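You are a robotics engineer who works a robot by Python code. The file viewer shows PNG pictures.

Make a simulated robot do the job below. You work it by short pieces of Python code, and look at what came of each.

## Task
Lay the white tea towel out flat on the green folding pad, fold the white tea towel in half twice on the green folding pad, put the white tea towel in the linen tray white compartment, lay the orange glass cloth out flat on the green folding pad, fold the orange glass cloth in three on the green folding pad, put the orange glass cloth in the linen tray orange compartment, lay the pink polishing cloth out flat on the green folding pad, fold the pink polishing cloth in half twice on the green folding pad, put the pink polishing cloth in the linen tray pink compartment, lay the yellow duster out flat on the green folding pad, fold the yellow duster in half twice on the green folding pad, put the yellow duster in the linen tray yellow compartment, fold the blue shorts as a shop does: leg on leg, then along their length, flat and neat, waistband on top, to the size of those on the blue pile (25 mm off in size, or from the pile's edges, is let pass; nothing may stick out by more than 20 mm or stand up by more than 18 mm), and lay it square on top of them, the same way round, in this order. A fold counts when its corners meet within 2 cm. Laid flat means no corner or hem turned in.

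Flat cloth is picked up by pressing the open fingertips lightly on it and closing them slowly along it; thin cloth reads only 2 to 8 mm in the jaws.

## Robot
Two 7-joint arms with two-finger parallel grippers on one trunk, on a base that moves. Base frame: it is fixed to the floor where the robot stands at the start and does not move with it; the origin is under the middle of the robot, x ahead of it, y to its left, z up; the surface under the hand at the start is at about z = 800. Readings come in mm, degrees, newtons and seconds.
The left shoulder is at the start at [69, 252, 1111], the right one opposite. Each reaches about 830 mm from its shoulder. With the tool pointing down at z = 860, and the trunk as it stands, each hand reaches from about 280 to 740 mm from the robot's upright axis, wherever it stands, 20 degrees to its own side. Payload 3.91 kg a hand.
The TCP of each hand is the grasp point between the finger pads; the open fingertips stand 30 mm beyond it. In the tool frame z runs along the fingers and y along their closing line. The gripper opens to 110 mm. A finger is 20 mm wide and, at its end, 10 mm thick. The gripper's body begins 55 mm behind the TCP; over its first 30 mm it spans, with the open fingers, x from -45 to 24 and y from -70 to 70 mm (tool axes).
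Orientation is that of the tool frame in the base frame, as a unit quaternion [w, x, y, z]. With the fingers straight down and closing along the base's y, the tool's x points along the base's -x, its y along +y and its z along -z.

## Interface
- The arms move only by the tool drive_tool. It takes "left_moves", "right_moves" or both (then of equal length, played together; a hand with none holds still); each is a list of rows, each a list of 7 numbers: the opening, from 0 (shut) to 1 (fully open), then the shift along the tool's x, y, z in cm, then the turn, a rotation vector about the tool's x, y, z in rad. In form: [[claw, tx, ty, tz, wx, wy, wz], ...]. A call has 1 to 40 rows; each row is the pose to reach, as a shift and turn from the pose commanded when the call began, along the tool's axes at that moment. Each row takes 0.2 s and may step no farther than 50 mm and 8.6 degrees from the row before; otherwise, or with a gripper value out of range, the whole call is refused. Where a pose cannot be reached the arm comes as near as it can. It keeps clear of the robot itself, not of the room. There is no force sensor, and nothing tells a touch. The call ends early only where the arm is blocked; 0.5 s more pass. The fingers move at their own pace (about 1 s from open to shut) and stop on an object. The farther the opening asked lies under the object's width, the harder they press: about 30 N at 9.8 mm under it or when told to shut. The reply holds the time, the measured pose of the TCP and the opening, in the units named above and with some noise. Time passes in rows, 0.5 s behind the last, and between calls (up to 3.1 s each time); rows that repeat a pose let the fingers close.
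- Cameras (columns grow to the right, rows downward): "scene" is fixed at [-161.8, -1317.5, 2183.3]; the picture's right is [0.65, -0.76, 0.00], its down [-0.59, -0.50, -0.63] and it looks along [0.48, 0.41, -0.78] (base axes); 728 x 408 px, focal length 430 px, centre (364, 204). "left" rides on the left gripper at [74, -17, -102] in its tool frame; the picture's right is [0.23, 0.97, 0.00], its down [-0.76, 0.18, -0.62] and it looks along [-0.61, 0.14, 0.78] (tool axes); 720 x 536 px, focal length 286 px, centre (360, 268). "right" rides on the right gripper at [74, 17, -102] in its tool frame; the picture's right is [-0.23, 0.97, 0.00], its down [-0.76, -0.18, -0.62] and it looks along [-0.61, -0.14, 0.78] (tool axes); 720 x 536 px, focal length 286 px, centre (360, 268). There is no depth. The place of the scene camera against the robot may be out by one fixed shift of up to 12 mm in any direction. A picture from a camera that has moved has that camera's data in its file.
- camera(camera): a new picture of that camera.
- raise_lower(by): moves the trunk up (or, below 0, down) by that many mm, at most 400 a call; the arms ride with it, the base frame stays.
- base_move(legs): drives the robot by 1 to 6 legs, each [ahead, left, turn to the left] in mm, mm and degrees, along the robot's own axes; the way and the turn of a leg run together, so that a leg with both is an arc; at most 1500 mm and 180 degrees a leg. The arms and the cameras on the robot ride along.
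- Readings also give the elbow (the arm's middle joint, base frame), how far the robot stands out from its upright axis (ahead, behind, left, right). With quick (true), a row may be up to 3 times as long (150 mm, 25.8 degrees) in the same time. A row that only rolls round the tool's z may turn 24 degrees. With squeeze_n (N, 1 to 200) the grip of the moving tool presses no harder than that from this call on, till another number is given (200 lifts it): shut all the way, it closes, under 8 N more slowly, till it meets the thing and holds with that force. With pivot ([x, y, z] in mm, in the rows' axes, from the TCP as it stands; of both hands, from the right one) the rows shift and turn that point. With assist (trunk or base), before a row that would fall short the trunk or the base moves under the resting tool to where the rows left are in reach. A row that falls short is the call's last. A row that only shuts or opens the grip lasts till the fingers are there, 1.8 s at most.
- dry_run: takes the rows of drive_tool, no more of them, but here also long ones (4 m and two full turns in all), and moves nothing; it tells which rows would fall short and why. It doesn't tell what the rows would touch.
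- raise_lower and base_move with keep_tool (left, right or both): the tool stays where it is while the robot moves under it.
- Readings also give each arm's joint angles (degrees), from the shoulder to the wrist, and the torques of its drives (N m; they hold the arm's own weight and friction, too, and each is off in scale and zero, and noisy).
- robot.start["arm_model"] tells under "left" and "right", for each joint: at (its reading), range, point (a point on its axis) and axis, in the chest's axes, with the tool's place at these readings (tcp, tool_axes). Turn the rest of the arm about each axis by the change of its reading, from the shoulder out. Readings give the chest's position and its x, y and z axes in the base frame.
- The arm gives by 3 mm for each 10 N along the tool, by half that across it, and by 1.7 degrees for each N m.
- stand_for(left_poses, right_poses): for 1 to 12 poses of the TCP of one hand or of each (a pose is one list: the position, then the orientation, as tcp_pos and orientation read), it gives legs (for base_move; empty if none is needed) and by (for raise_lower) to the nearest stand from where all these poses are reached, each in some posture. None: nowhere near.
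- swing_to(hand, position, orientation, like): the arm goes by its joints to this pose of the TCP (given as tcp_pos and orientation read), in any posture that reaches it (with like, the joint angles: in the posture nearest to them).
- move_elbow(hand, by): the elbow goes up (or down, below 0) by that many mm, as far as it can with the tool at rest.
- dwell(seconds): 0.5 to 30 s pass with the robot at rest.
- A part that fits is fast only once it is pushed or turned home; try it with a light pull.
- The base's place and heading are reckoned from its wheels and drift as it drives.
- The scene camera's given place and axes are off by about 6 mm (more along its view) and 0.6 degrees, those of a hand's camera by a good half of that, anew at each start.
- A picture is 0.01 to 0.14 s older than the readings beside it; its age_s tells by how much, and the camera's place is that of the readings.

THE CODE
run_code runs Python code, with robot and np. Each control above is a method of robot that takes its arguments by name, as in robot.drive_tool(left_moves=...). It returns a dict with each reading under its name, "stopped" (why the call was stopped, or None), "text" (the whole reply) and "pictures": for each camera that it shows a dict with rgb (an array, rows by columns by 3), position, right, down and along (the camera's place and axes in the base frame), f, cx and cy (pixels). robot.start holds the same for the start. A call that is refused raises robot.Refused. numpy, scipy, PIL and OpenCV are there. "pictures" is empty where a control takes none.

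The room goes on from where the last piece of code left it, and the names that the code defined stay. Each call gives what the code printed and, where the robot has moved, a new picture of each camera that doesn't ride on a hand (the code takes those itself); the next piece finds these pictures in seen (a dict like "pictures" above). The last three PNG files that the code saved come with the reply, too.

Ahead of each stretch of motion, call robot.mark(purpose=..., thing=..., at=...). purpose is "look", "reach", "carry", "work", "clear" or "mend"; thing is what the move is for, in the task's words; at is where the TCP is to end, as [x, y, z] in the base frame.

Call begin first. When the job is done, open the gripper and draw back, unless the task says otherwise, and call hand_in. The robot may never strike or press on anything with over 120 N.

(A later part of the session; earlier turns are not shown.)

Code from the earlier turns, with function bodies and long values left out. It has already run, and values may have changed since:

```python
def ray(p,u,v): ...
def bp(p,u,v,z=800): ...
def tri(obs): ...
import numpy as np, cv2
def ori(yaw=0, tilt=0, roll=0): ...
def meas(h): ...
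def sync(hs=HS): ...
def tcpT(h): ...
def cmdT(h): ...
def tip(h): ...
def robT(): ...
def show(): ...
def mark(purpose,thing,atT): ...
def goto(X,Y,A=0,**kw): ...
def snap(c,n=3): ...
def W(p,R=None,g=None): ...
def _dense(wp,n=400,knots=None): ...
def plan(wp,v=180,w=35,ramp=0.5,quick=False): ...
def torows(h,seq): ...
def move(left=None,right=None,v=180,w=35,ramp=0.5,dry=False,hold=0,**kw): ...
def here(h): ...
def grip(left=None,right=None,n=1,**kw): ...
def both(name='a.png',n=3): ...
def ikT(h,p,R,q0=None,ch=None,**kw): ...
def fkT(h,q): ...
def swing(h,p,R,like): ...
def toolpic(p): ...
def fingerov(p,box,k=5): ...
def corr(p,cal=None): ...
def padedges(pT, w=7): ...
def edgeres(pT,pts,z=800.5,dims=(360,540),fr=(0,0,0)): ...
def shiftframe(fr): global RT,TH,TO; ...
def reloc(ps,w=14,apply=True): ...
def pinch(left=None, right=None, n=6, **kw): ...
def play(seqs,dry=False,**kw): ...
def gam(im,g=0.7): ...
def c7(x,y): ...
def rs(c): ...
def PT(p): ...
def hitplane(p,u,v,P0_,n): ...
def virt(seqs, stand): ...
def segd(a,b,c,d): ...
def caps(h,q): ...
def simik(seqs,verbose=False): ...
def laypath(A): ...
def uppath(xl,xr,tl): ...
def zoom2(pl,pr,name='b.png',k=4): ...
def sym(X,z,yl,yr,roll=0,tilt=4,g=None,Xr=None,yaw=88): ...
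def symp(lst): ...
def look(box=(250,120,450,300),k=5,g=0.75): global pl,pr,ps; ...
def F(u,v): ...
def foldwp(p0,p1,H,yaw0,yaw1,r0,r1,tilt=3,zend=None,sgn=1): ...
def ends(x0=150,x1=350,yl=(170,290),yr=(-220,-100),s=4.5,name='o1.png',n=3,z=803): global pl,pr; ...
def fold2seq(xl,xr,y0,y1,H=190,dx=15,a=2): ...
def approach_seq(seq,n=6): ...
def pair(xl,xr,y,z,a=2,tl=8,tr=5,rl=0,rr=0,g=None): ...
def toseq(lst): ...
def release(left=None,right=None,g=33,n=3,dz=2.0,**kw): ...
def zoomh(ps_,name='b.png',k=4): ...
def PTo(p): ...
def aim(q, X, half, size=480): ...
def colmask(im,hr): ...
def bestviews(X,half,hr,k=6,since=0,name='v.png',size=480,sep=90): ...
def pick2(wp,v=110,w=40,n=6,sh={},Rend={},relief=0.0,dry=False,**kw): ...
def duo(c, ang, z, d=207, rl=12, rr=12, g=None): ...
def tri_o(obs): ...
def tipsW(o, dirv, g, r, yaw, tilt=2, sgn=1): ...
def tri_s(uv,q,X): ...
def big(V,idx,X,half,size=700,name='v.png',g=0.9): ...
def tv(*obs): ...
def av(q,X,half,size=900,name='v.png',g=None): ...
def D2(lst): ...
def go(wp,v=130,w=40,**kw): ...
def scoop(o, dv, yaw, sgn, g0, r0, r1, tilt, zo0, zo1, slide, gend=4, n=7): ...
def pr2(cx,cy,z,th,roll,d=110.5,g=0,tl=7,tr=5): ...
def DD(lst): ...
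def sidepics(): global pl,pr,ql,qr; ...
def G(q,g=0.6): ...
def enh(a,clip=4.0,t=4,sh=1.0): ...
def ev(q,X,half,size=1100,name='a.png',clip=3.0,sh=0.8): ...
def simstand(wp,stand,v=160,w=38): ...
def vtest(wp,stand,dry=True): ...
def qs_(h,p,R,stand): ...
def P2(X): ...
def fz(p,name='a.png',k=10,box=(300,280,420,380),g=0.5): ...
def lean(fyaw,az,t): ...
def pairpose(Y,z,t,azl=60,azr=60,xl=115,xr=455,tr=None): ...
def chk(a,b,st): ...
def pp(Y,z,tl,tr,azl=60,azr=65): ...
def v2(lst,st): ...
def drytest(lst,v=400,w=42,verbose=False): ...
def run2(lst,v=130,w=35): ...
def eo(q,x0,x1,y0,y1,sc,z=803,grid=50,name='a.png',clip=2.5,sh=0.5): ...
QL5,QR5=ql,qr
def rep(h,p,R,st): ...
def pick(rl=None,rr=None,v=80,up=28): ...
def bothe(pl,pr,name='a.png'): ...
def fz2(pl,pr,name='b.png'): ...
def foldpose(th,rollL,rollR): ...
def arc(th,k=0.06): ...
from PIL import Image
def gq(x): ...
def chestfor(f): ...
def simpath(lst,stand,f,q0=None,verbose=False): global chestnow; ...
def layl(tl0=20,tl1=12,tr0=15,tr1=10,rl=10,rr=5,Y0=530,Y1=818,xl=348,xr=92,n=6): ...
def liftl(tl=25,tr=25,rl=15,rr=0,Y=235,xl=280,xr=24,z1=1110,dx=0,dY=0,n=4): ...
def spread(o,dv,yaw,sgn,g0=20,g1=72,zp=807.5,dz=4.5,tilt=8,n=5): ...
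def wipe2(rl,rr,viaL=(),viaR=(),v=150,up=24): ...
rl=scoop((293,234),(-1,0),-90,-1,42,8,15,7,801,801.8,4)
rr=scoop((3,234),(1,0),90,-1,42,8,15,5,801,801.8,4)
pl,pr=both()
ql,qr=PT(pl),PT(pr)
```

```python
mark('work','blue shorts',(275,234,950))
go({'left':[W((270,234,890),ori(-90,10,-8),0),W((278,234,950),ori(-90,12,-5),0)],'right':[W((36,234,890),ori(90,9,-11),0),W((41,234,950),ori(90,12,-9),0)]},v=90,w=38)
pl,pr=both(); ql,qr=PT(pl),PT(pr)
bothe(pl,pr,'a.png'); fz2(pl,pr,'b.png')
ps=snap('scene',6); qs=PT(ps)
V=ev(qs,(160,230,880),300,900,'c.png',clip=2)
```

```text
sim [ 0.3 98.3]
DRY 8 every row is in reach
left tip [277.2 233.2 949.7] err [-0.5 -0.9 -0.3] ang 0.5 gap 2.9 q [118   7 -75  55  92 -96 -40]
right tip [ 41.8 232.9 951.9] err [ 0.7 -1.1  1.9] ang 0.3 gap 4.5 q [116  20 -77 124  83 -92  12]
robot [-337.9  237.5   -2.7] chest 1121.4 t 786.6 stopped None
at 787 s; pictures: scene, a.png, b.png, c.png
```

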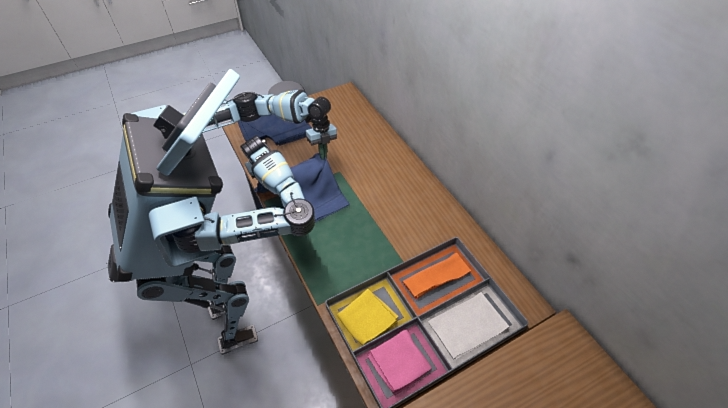

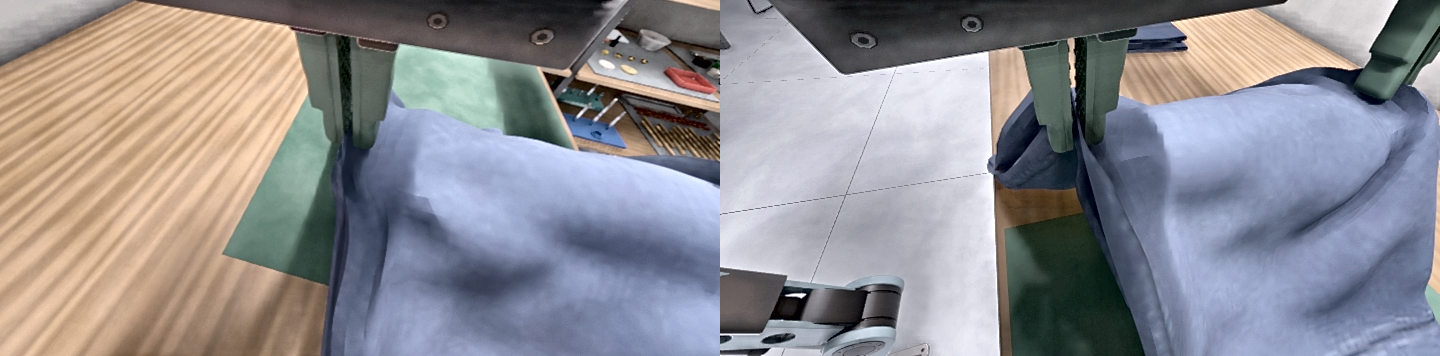

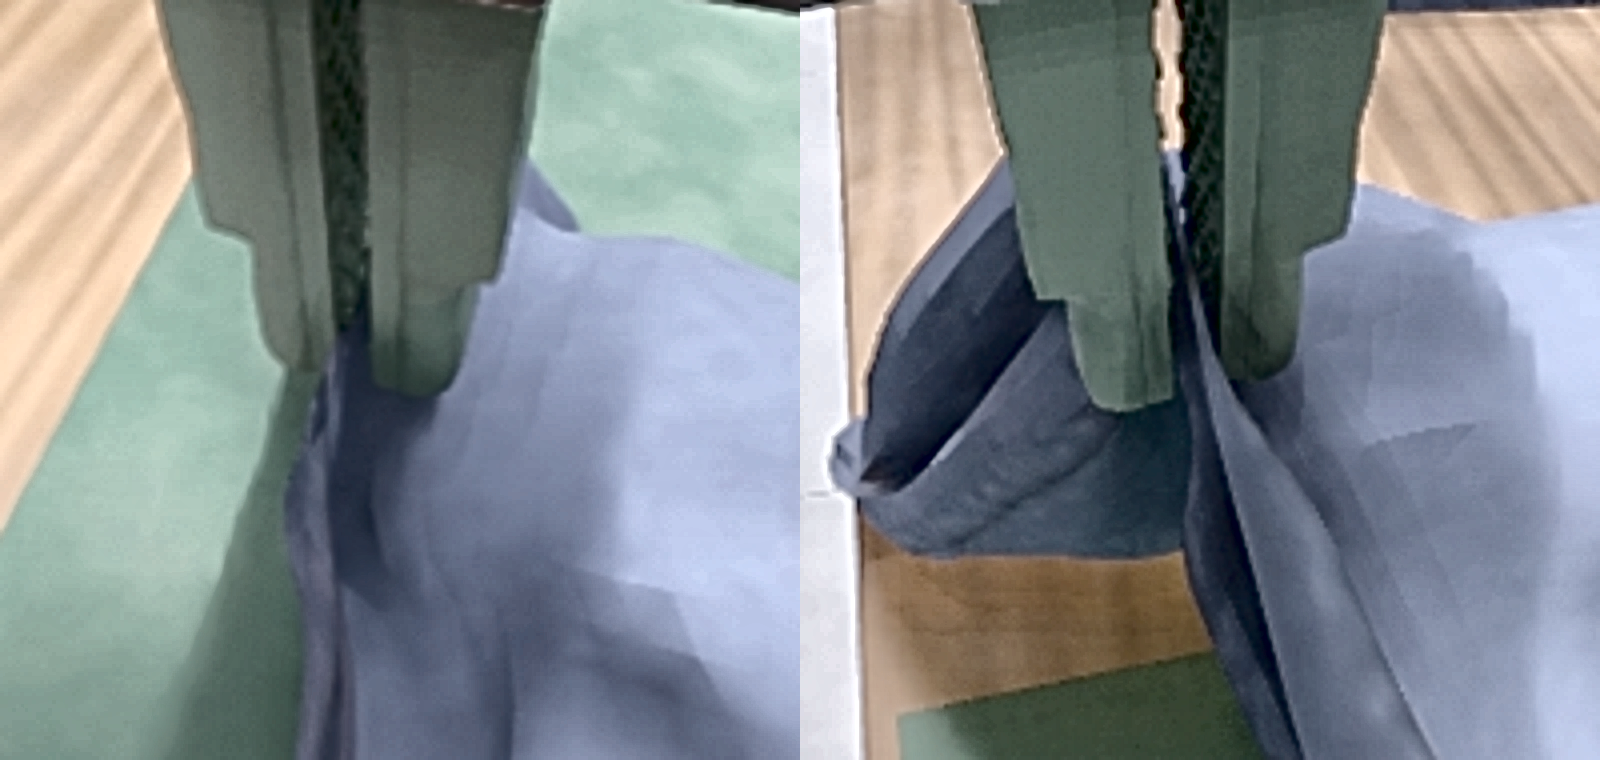

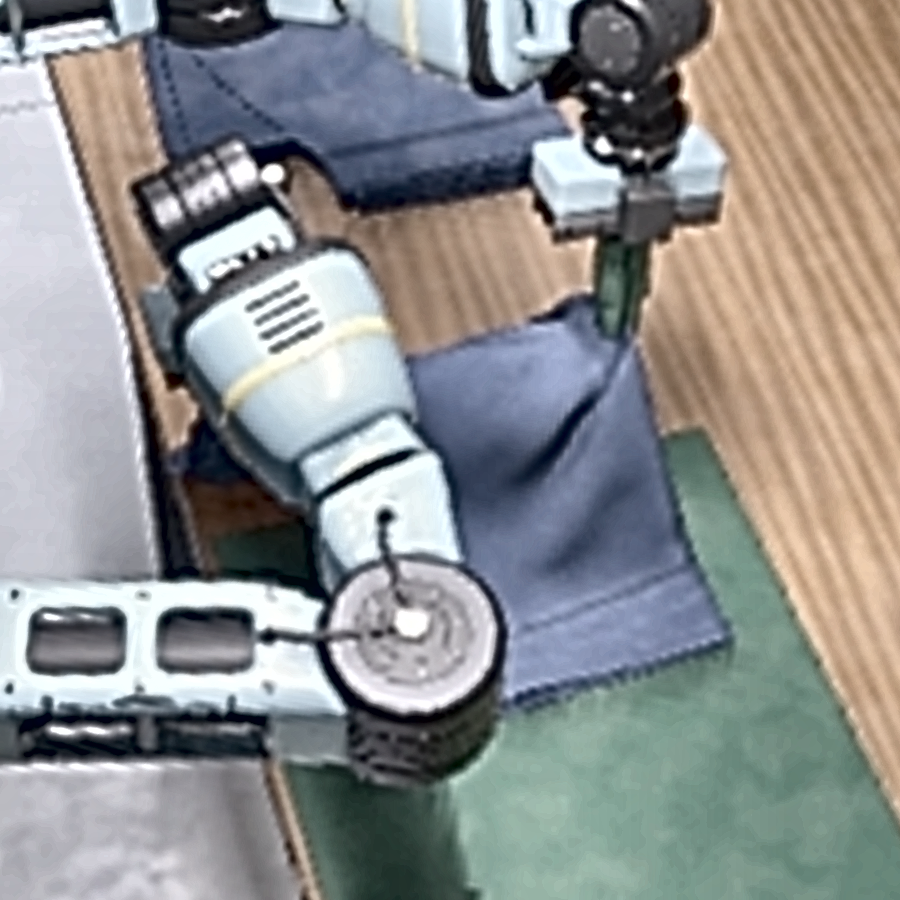

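```python
mark('work','blue shorts',(286,130,1118))
wp={'left':[W((283,195,1030),ori(-90,17,2),0),W((286,135,1118),ori(-90,22,8),0)],'right':[W((44,200,1030),ori(90,16,-5),0),W((47,146,1118),ori(90,20,0),0)]}
s=plan(wp,110,38); print(np.round(simik(s,True),1)); r=play(s,dry=True)
```

```text
0 [0, 0] 99 [118.   8. -75.  56.  92. -95. -39.] [116.  20. -76. 124.  83. -92.  12.]
1 [0, 0] 97 [119.   8. -75.  56.  92. -95. -38.] [116.  20. -75. 124.  85. -92.  11.]
2 [0, 0] 94 [120.   7. -74.  57.  92. -94. -37.] [117.  22. -72. 124.  89. -93.   9.]
3 [0, 0] 90 [121.   6. -73.  57.  92. -94. -36.] [118.  23. -70. 123.  92. -93.   8.]
4 [0, 0] 87 [123.   6. -72.  56.  92. -93. -35.] [119.  25. -68. 122.  96. -94.   6.]
5 [0, 0] 84 [124.   5. -72.  56.  92. -93. -35.] [120.  26. -65. 121.  99. -95.   5.]
6 [0, 0] 81 [126.   3. -71.  54.  92. -93. -34.] [121.  28. -63. 120. 102. -96.   3.]
7 [0, 0] 78 [128.   1. -70.  52.  92. -92. -34.] [122.  29. -61. 119. 105. -97.   2.]
8 [0, 0] 75 [129.  -0. -70.  49.  92. -92. -34.] [123.  30. -59. 117. 108. -98.   0.]
9 [0, 0] 72 [131.  -2. -69.  47.  92. -92. -34.] [ 124.   32.  -57.  116.  111. -100.   -1.]
10 [0, 0] 70 [132.  -4. -69.  45.  92. -91. -34.] [ 124.   32.  -56.  115.  113. -101.   -2.]
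11 [0, 0] 69 [132.  -4. -69.  44.  92. -91. -35.] [ 125.   33.  -56.  114.  113. -101.   -3.]
[ 0.3 69.4]
DRY 12 every row is in reach
at 787 s; pictures: scene
```

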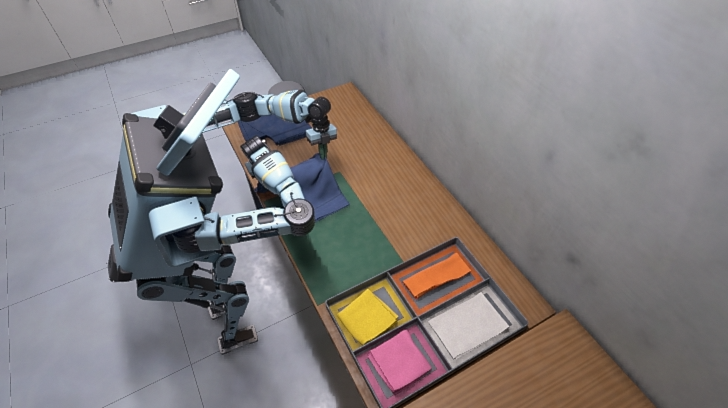

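```python
play(s); show()
pl,pr=both(); ql,qr=PT(pl),PT(pr); QM,QN=ql,qr
Image.fromarray(np.hstack([enh(gam(pl['rgb'][::-1,::-1],0.6),2,4,0.3),enh(gam(pr['rgb'][::-1,::-1],0.6),2,4,0.3)])).save('a.png')
ps=snap('scene',6); qs=PT(ps)
V=ev(qs,(160,140,980),300,900,'c.png',clip=2)
```

```text
left tip [ 287.5  135.6 1117.7] err [ 1.6  0.4 -0.2] ang 0.6 gap 2.9 q [133  -5 -69  43  92 -91 -35]
right tip [  48.   145.3 1118.5] err [ 1.  -0.6  0.5] ang 0.2 gap 4.5 q [ 125   33  -56  114  113 -101   -4]
robot [-337.9  237.5   -2.7] chest 1121.6 t 789.5 stopped None
at 791 s; pictures: scene, a.png, c.png
```

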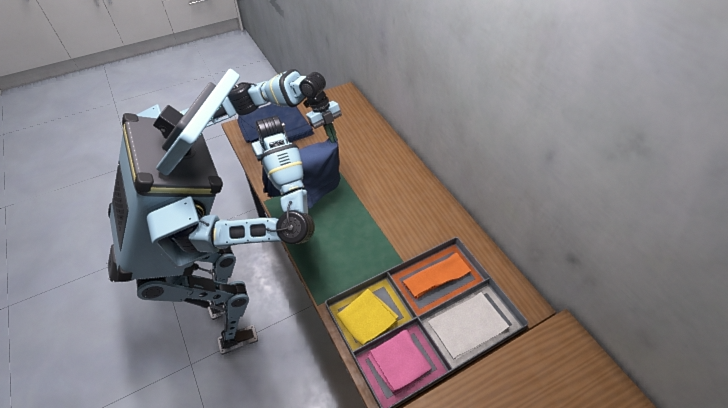

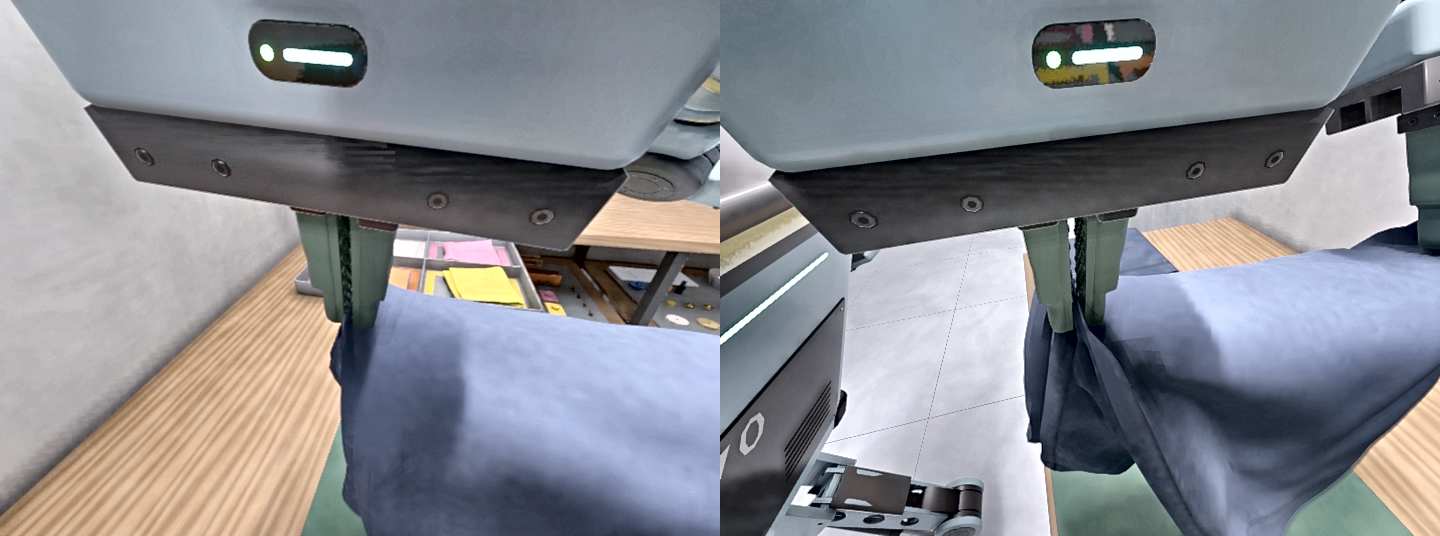

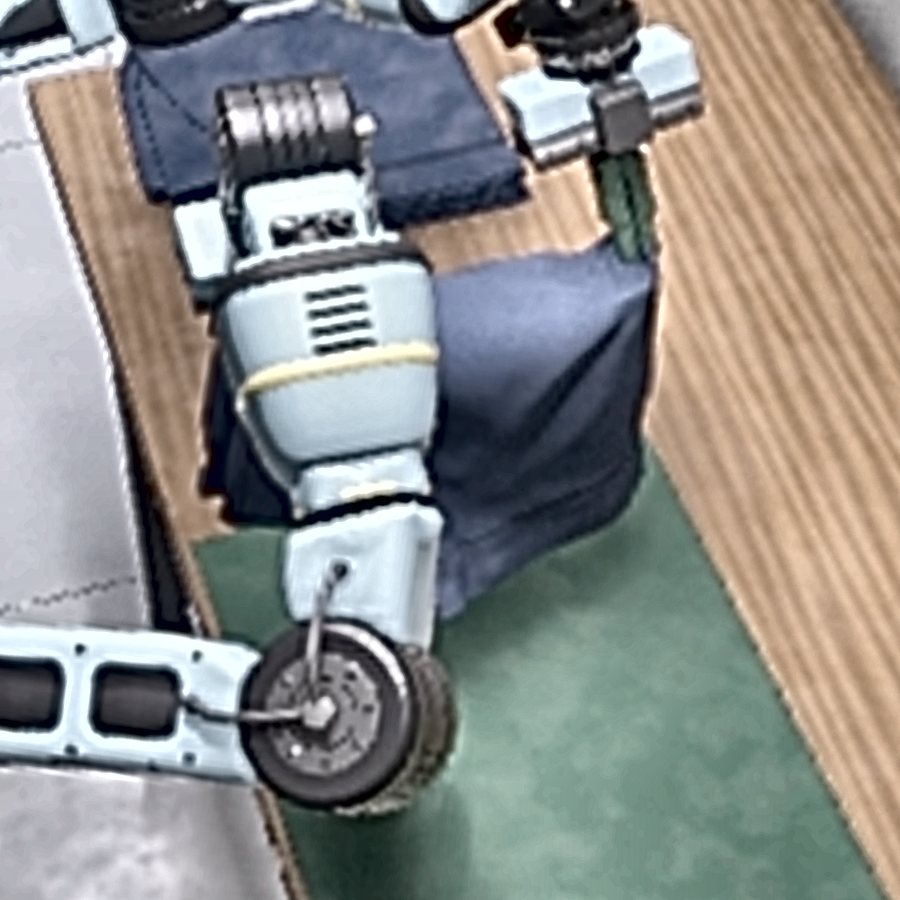

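```python
print(ql['position'].round(),qr['position'].round())
VB=ev(qr,(140,120,1000),200,1100,'a.png',clip=3)
VA=ev(ql,(200,160,1020),200,1000,'b.png',clip=3)
ps=snap('scene',12); qs=PT(ps); QS1=qs
V=ev(qs,(170,140,970),200,1000,'c.png',clip=4)
print(qs['position'].round())
```

```text
[ 248.  252. 1209.] [  35.   29. 1216.]
[-189. -942. 2200.]
at 792 s; pictures: a.png, b.png, c.png
```

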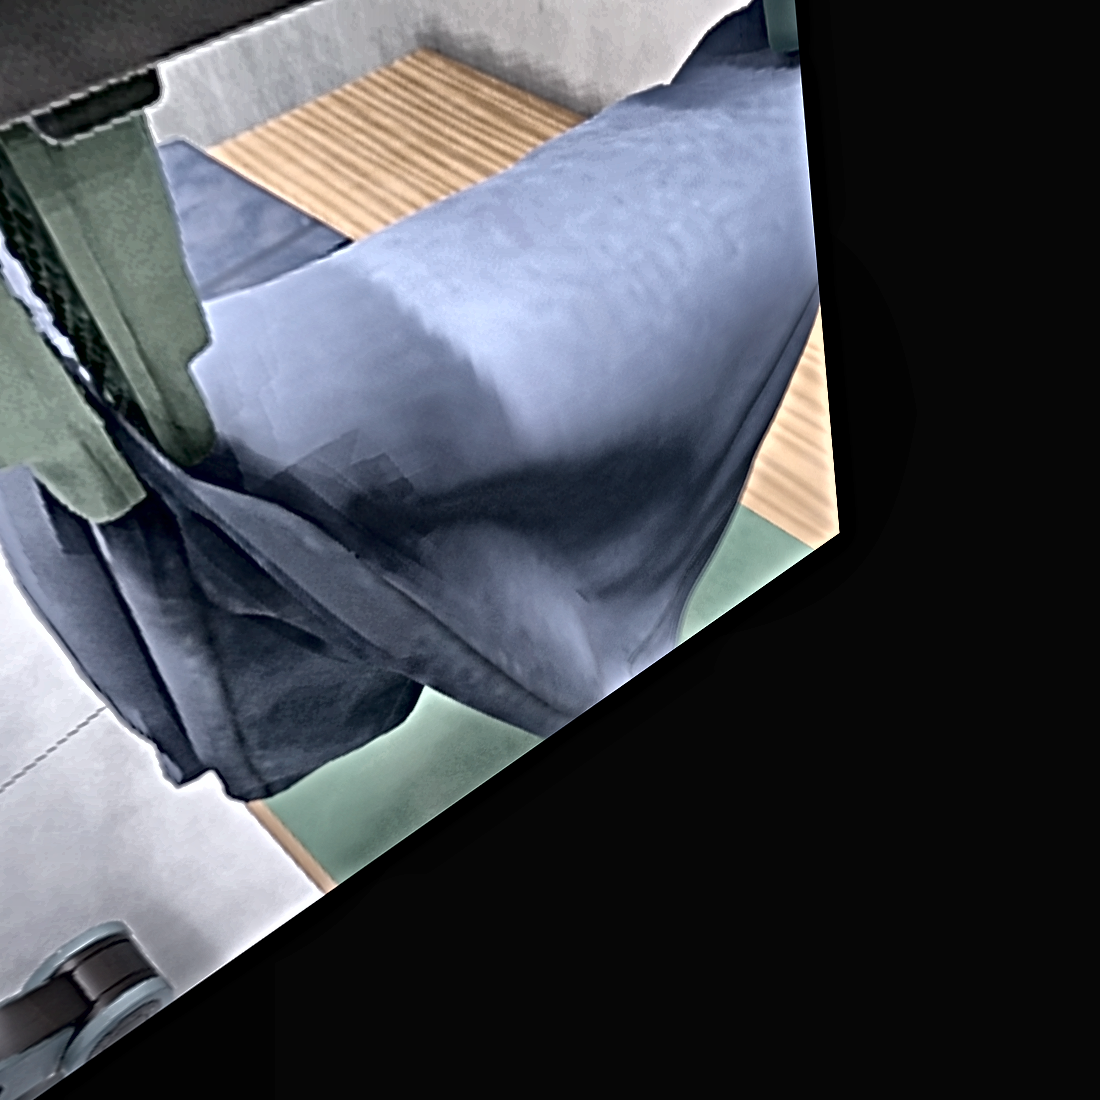

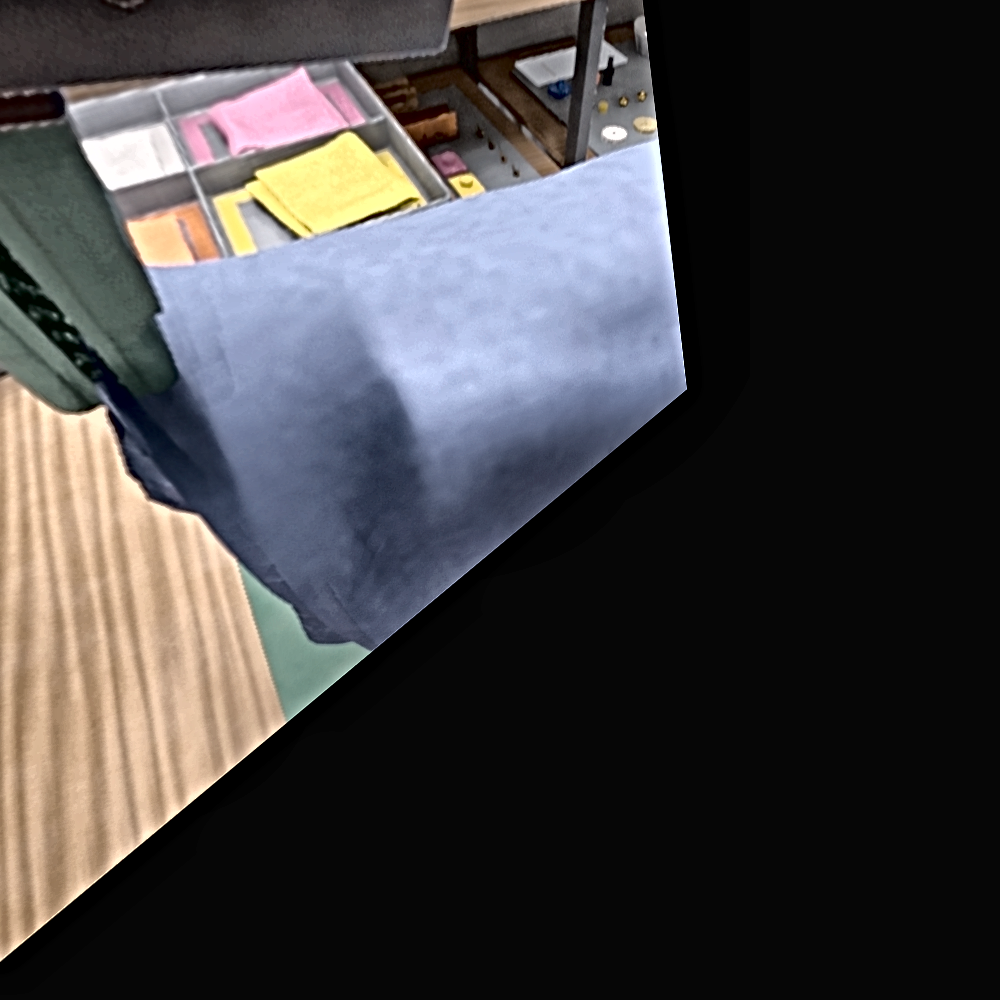

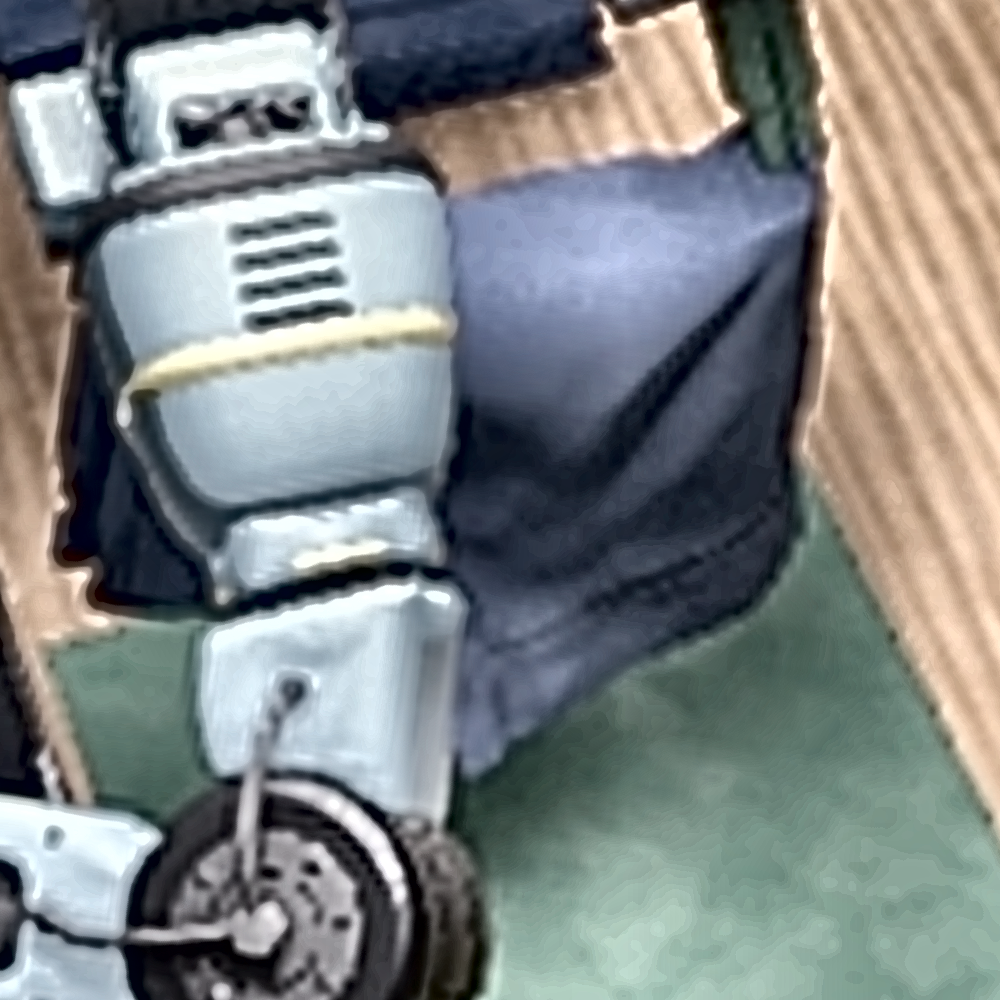

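```python
print('top leg outer hem',tri([(VB,178,785),(V,60,557)]))
print('low leg outer hem',tri([(VB,250,800),(V,95,605)]))
for Yq in (60,80,100,120,140):
    for nm,(u,v) in dict(wnear=(470,778),wfar=(775,585)).items():
        o,d=ray(V,u,v); X=o+d*(Yq-o[1])/d[1]; print(nm,X.round(),end='  ')
    print()
for z in (900,915,930):
    print('inner hem',bp(VA,315,640,z).round(), 'hem mid',bp(VB,420,700,z).round())
```

```text
top leg outer hem (array([ -2.65525458, 171.43021976, 962.1997254 ]), [array([-4.1,  0.1]), array([2.7, 1.7])])
low leg outer hem (array([  8.02185677, 156.61869994, 945.11497866]), [array([-7.7,  1.7]), array([6.2, 2.4])])
wnear [131.  60. 903.]  wfar [257.  60. 973.]  
wnear [137.  80. 877.]  wfar [266.  80. 949.]  
wnear [144. 100. 851.]  wfar [275. 100. 924.]  
wnear [150. 120. 825.]  wfar [284. 120. 900.]  
wnear [156. 140. 799.]  wfar [293. 140. 875.]  
inner hem [305. 133. 900.] hem mid [ 86. 153. 900.]
inner hem [303. 139. 915.] hem mid [ 83. 148. 915.]
inner hem [300. 145. 930.] hem mid [ 81. 142. 930.]
at 792 s; pictures: none, as the robot has not moved
```

```python
def laypts(xl=342,xr=102.5,tl1=15,tr1=-2,rl0=8,rl1=-6,rr0=0,rr1=-8,tl0=22,tr0=20):
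    P_=[(515,1082),(560,1040),(610,998),(680,942),(750,888),(816,848)]
    out=[]
    for i,(Y,z) in enumerate(P_):
        t=(Y-515)/301
        out.append(((np.array([xl,Y,z],float),ori(-90,tl0+(tl1-tl0)*t,rl0+(rl1-rl0)*t),0),(np.array([xr,Y,z],float),ori(90,tr0+(tr1-tr0)*t,rr0+(rr1-rr0)*t),0)))
    return out
res=[]
LP=laypts()
for A in (0,-8,-15,-22,-30):
    for Xb in (-220,-250,-280):
      for Yb in range(600,900,30):
        o=simpath([LP[0],LP[2],LP[4],LP[5]],(Xb,Yb,A),0)
        e=max(max(a[0],a[1]) for a in o); cl=min(a[2] for a in o)
        j4=min(min(a[3][3],a[4][3]) for a in o); j4m=max(max(a[3][3],a[4][3]) for a in o); j6=max(max(abs(a[3][5]),abs(a[4][5])) for a in o); j2=min(min(a[3][1],a[4][1]) for a in o)
        if e<1 and j2>-15 and j4>35: res.append((A,Xb,Yb,round(cl),round(j4),round(j4m),round(j6),round(j2)))
for r in res: print(r)
```

```text
(0, -220, 690, 75, 52, 137, 99, -12)
(0, -250, 660, 75, 48, 129, 99, -15)
(-8, -220, 720, 75, 59, 133, 101, -13)
(-8, -220, 750, 75, 50, 134, 102, -11)
(-8, -250, 720, 75, 48, 127, 102, -12)
(-15, -220, 750, 75, 63, 128, 103, -15)
(-15, -220, 780, 75, 54, 129, 105, -9)
(-15, -220, 810, 75, 43, 130, 107, -12)
(-15, -250, 750, 75, 54, 122, 104, -14)
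(-15, -250, 780, 75, 43, 123, 106, -9)
(-15, -280, 750, 75, 41, 116, 105, -14)
(-22, -220, 810, 75, 58, 123, 107, -10)
(-22, -220, 840, 75, 47, 123, 109, -5)
(-22, -250, 810, 75, 49, 117, 108, -11)
(-22, -280, 810, 75, 35, 110, 108, -11)
(-30, -220, 840, 75, 64, 115, 109, -12)
(-30, -220, 870, 75, 54, 117, 111, -7)
(-30, -250, 840, 75, 56, 109, 109, -13)
(-30, -250, 870, 75, 44, 111, 111, -8)
(-30, -280, 840, 75, 45, 102, 110, -14)
at 792 s; pictures: none, as the robot has not moved
```

```python
pre=((np.array([342,515,1118.]),ori(-90,22,8),0),(np.array([102.5,515,1118.]),ori(90,20,0),0))
for st in [(-255,715,-8),(-250,660,0)]:
    print(st); drytest(v2([pre]+LP,st),v=250)
mark('carry','blue shorts',(342,510,1118))
goto(-288,583,0)
show()
pl,pr=both(); ql,qr=PT(pl),PT(pr)
ps=snap('scene',10); qs=PT(ps)
V=ev(qs,(220,600,900),300,1000,'c.png',clip=3)
eo(qr,-40,420,480,900,2.2,z=829,name='b.png')
```

```text
(-255, 715, -8)
13 rows; sim [ 0.2 70.4]
DRY 13 every row is in reach
(-250, 660, 0)
13 rows; sim [ 0.2 69.7]
DRY 13 left hand would fall short: row 3 (row 3: the arm would meet the robot's body; short by 12.0 mm and 1.0 degrees; another posture of the arm reaches the last pose; with assist the robot looks for a place from which the rows are in reach)
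left tip [ 340.9  512.5 1118.1] err [0. 0. 0.] ang 0.0 gap 2.9 q [132  -5 -69  43  92 -91 -35]
right tip [ 101.6  512.6 1118.6] err [0. 0. 0.] ang 0.0 gap 4.5 q [ 125   33  -56  114  113 -101   -4]
robot [-2.880e+02  5.913e+02 -3.000e-01] chest 1122.0 t 796.1 stopped None
at 797 s; pictures: scene, a.png, c.png, b.png
```

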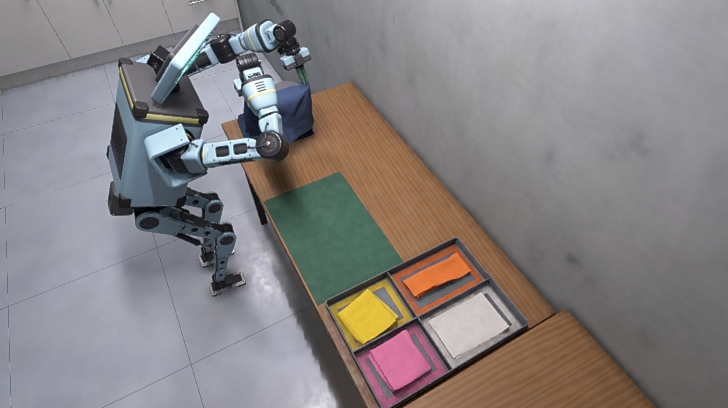

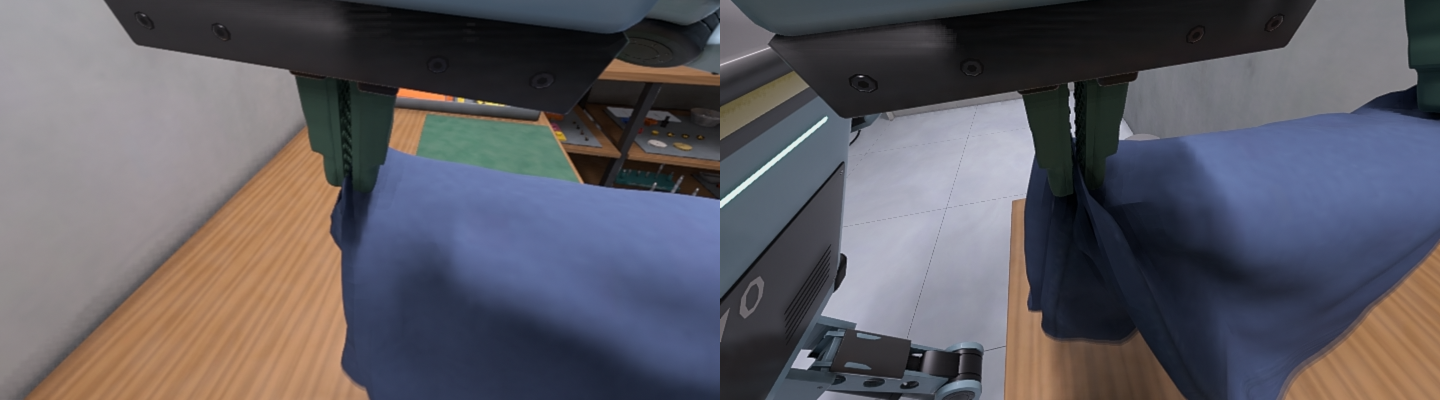

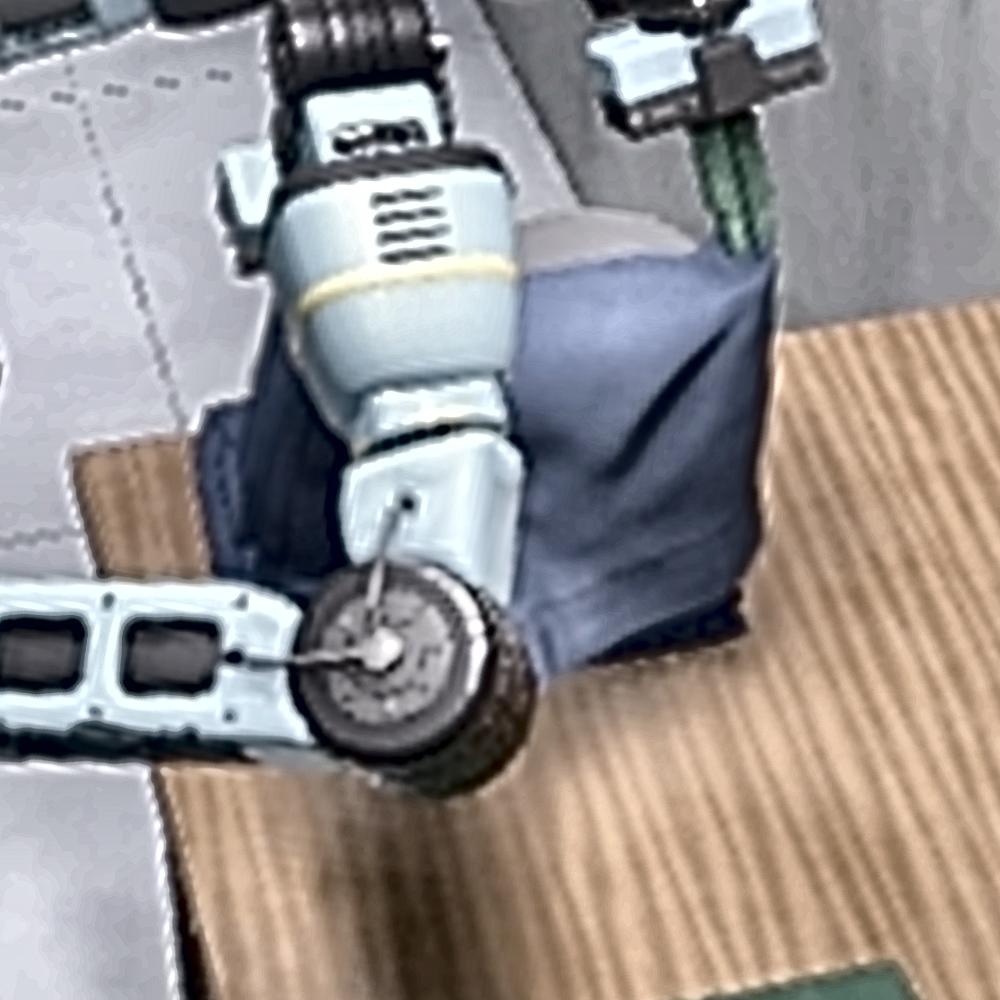

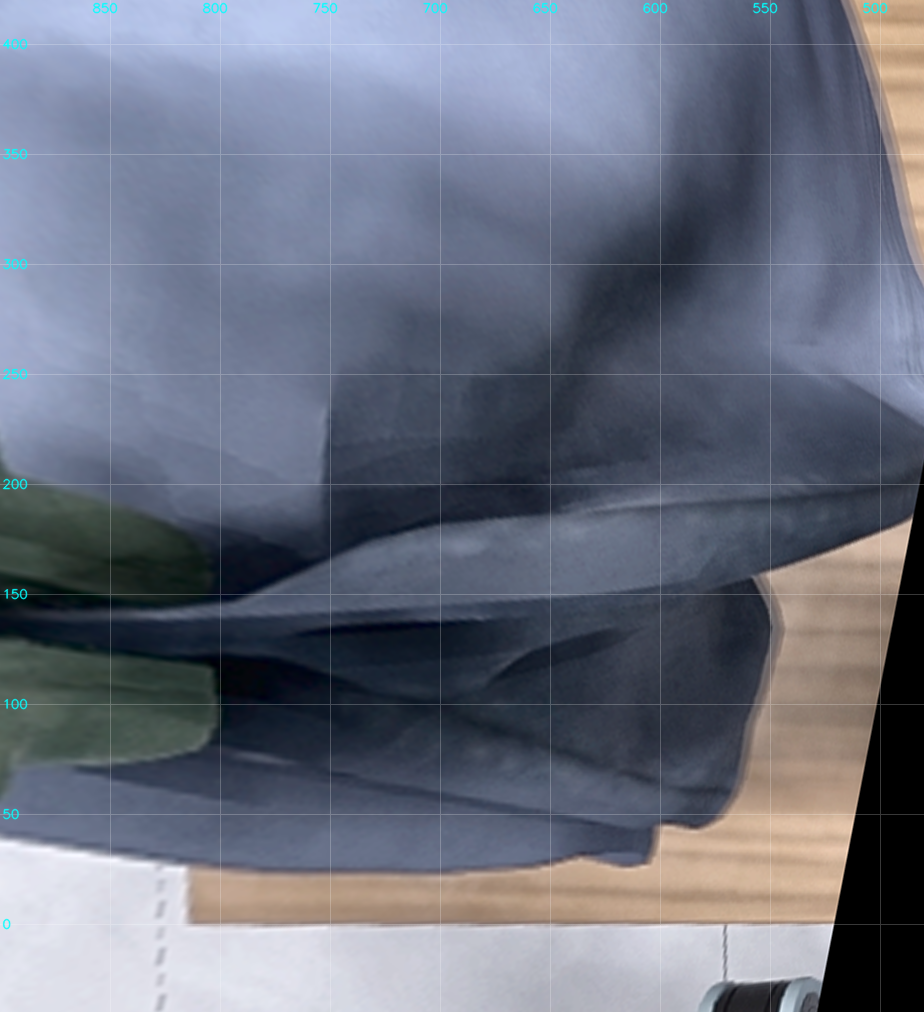

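```python
QO,QP,QS2=ql,qr,qs
print(QL5['position'].round(), qr['position'].round())
eo(qr,-60,120,740,920,4,z=800,name='b.png',grid=20)
from PIL import ImageDraw
ims=[]
for q,X in ((QS1,(287.5,135.6,1117.7)),(QS2,(340.9,512.5,1118.1))):
    Vv=ev(q,X,110,660,'a.png',clip=2); im=Image.open('a.png').convert('RGB'); d=ImageDraw.Draw(im)
    d.line([(320,330),(340,330)],fill='red'); d.line([(330,320),(330,340)],fill='red'); ims.append(np.asarray(im))
Image.fromarray(np.hstack(ims)).save('a.png')
ims=[]
eo(QL5,250,450,740,920,4,z=800,name='c.png',grid=20); ims.append(np.asarray(Image.open('c.png').convert('RGB')))
eo(QS1,-60,140,740,920,4,z=800,name='c.png',grid=20); ims.append(np.asarray(Image.open('c.png').convert('RGB')))
Image.fromarray(np.hstack(ims)).save('c.png')
```

```text
[-1.000e+00  4.470e+02  1.127e+03] [  93.  397. 1219.]
at 797 s; pictures: b.png, a.png, c.png
```

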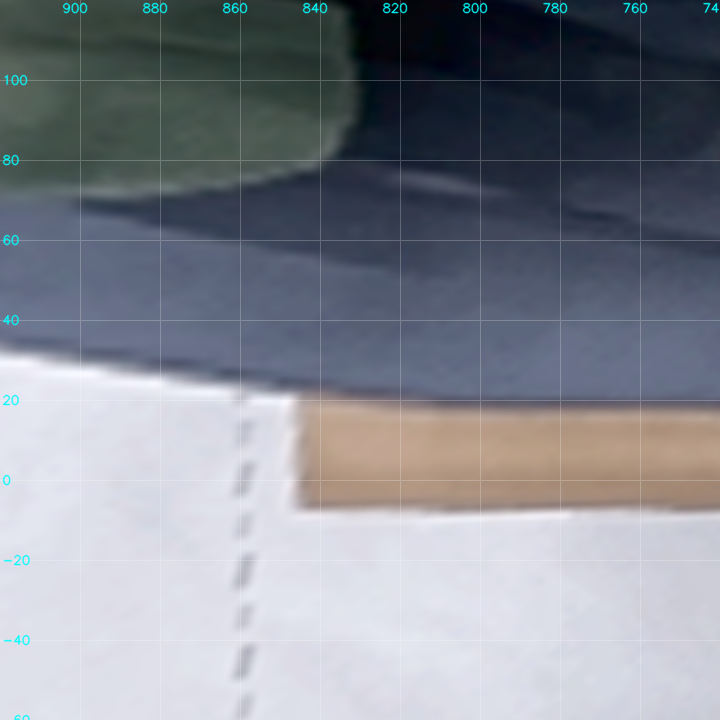

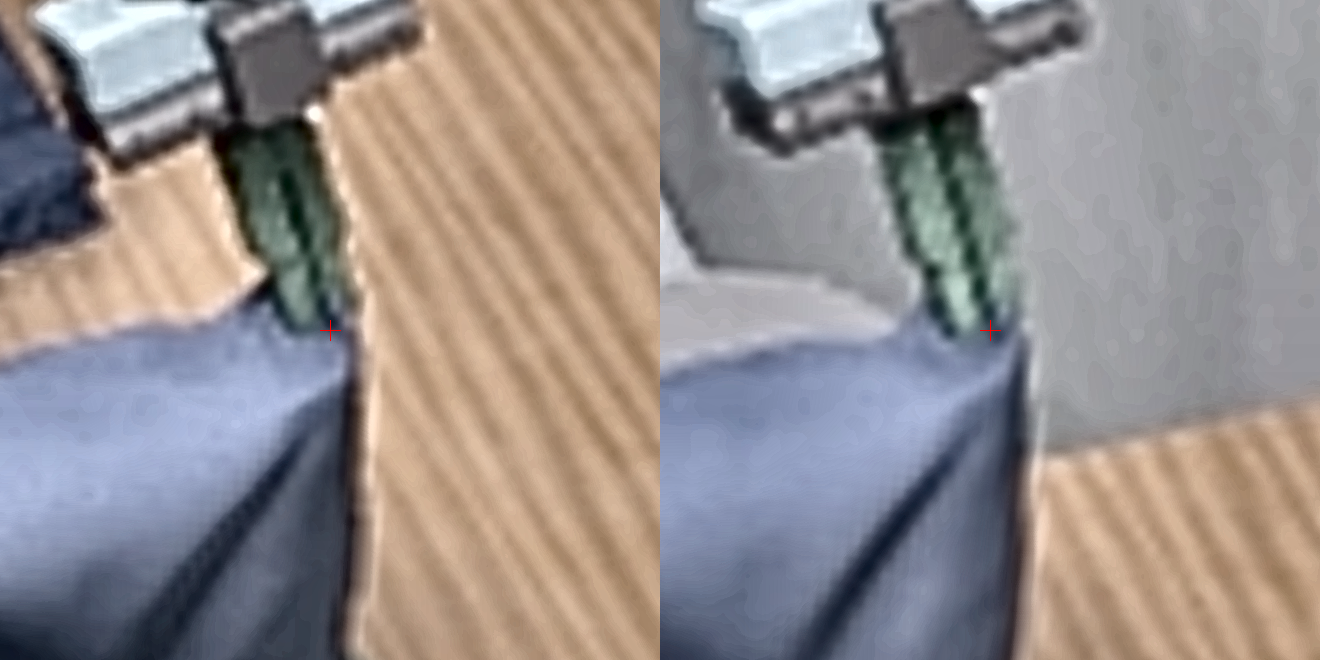

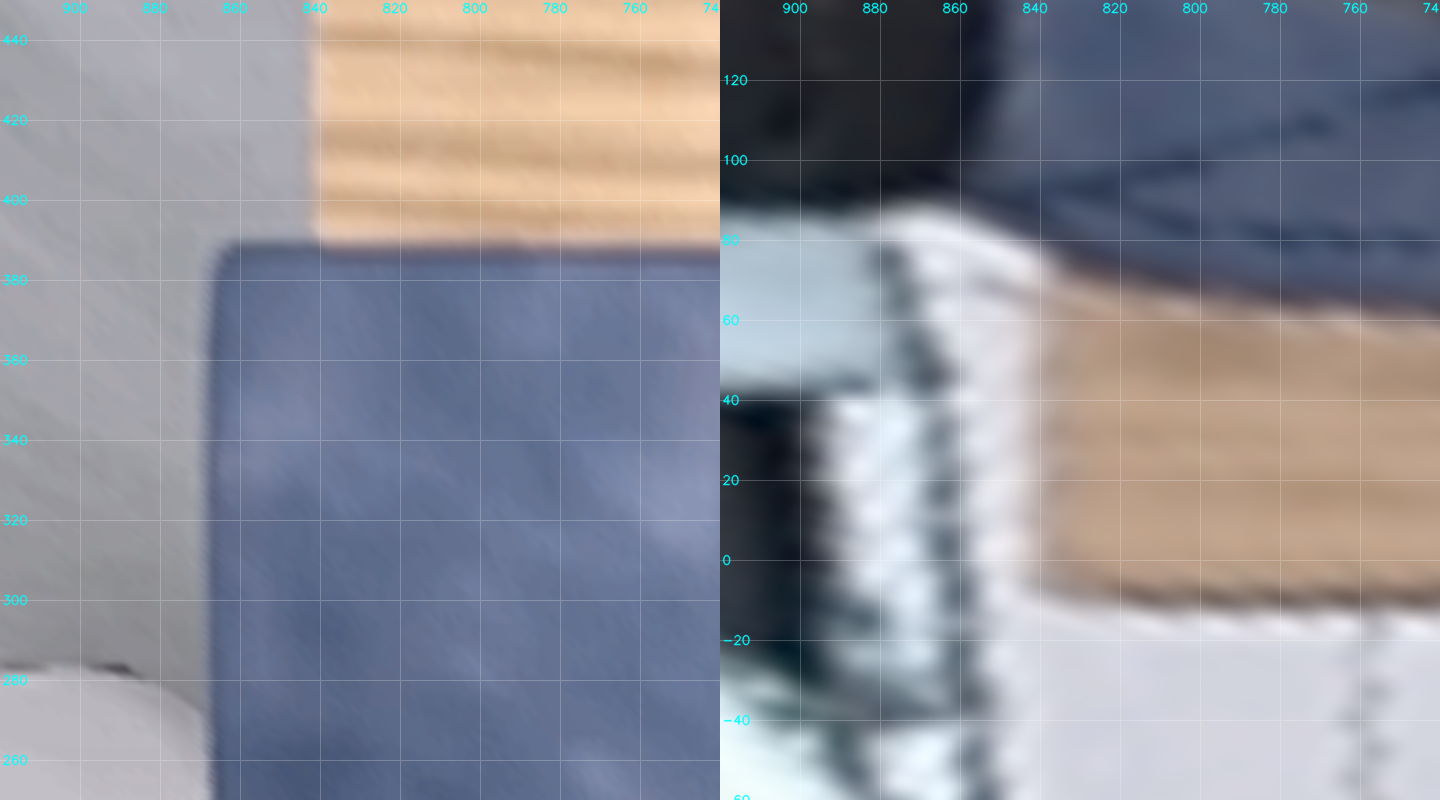

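```python
mark('carry','blue shorts',(341,513,1118))
goto(-256,712,-8,keep_tool='both')
sync(['left','right']); show()
pl,pr=both(); ql,qr=PT(pl),PT(pr)
eo(qr,-60,120,740,920,4,z=800,name='b.png',grid=20)
drytest(LP,v=130,verbose=True)
```

```text
left tip [ 342.   519.6 1117.6] err [0. 0. 0.] ang 0.0 gap 2.9 q [134 -10 -70  41  89 -90 -24]
right tip [ 103.8  518.5 1117.5] err [0. 0. 0.] ang 0.0 gap 4.2 q [ 121   43  -51  116  119 -106  -16]
robot [-254.2  719.1   -7.5] chest 1122.3 t 800.8 stopped None
0 [0, 0] 70 [133. -10. -70.  41.  89. -89. -25.] [ 120.   43.  -51.  117.  118. -105.  -16.]
1 [0, 0] 72 [131.  -9. -70.  43.  89. -88. -25.] [ 118.   45.  -51.  119.  117. -104.  -16.]
2 [0, 0] 75 [128.  -7. -71.  47.  88. -86. -25.] [ 116.   46.  -53.  122.  114. -102.  -15.]
3 [0, 0] 76 [126.  -3. -72.  53.  88. -86. -24.] [ 115.   43.  -55.  124.  111. -100.  -12.]
4 [0, 0] 77 [124.   1. -72.  59.  88. -87. -23.] [115.  40. -58. 125. 107. -99.  -9.]
5 [0, 0] 78 [122.   4. -72.  63.  88. -87. -22.] [115.  36. -60. 126. 104. -98.  -6.]
6 [0, 0] 79 [120.   8. -73.  67.  88. -87. -23.] [114.  33. -63. 126. 100. -98.  -3.]
7 [0, 0] 80 [118.  11. -73.  70.  88. -87. -23.] [114.  29. -66. 126.  97. -97.  -0.]
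8 [0, 0] 82 [117.  14. -73.  73.  89. -87. -24.] [114.  25. -69. 125.  93. -97.   2.]
9 [0, 0] 83 [115.  17. -73.  75.  89. -86. -25.] [113.  21. -72. 124.  90. -97.   4.]
10 [0, 0] 84 [113.  20. -74.  77.  89. -86. -26.] [113.  17. -75. 122.  87. -96.   6.]
11 [0, 0] 86 [112.  22. -74.  78.  89. -86. -28.] [113.  13. -78. 120.  84. -96.   8.]
12 [0, 0] 88 [110.  25. -74.  79.  90. -86. -29.] [112.   9. -81. 117.  81. -96.   9.]
13 [0, 0] 90 [109.  27. -74.  80.  90. -86. -31.] [112.   5. -83. 114.  79. -96.  10.]
14 [0, 0] 92 [107.  30. -75.  81.  90. -86. -34.] [111.   0. -86. 110.  77. -96.  11.]
15 [0, 0] 94 [106.  32. -75.  81.  91. -86. -36.] [111.  -4. -88. 106.  76. -95.  11.]
16 [0, 0] 96 [105.  34. -75.  81.  91. -86. -38.] [110.  -9. -90. 101.  75. -95.  11.]
17 [0, 0] 97 [104.  35. -75.  81.  91. -86. -40.] [110. -11. -91.  98.  74. -95.  11.]
18 [0, 0] 98 [104.  36. -75.  80.  91. -86. -41.] [110. -12. -91.  97.  74. -95.  11.]
19 rows; sim [ 0.2 70.2]
DRY 19 every row is in reach
at 802 s; pictures: scene, a.png, b.png
```

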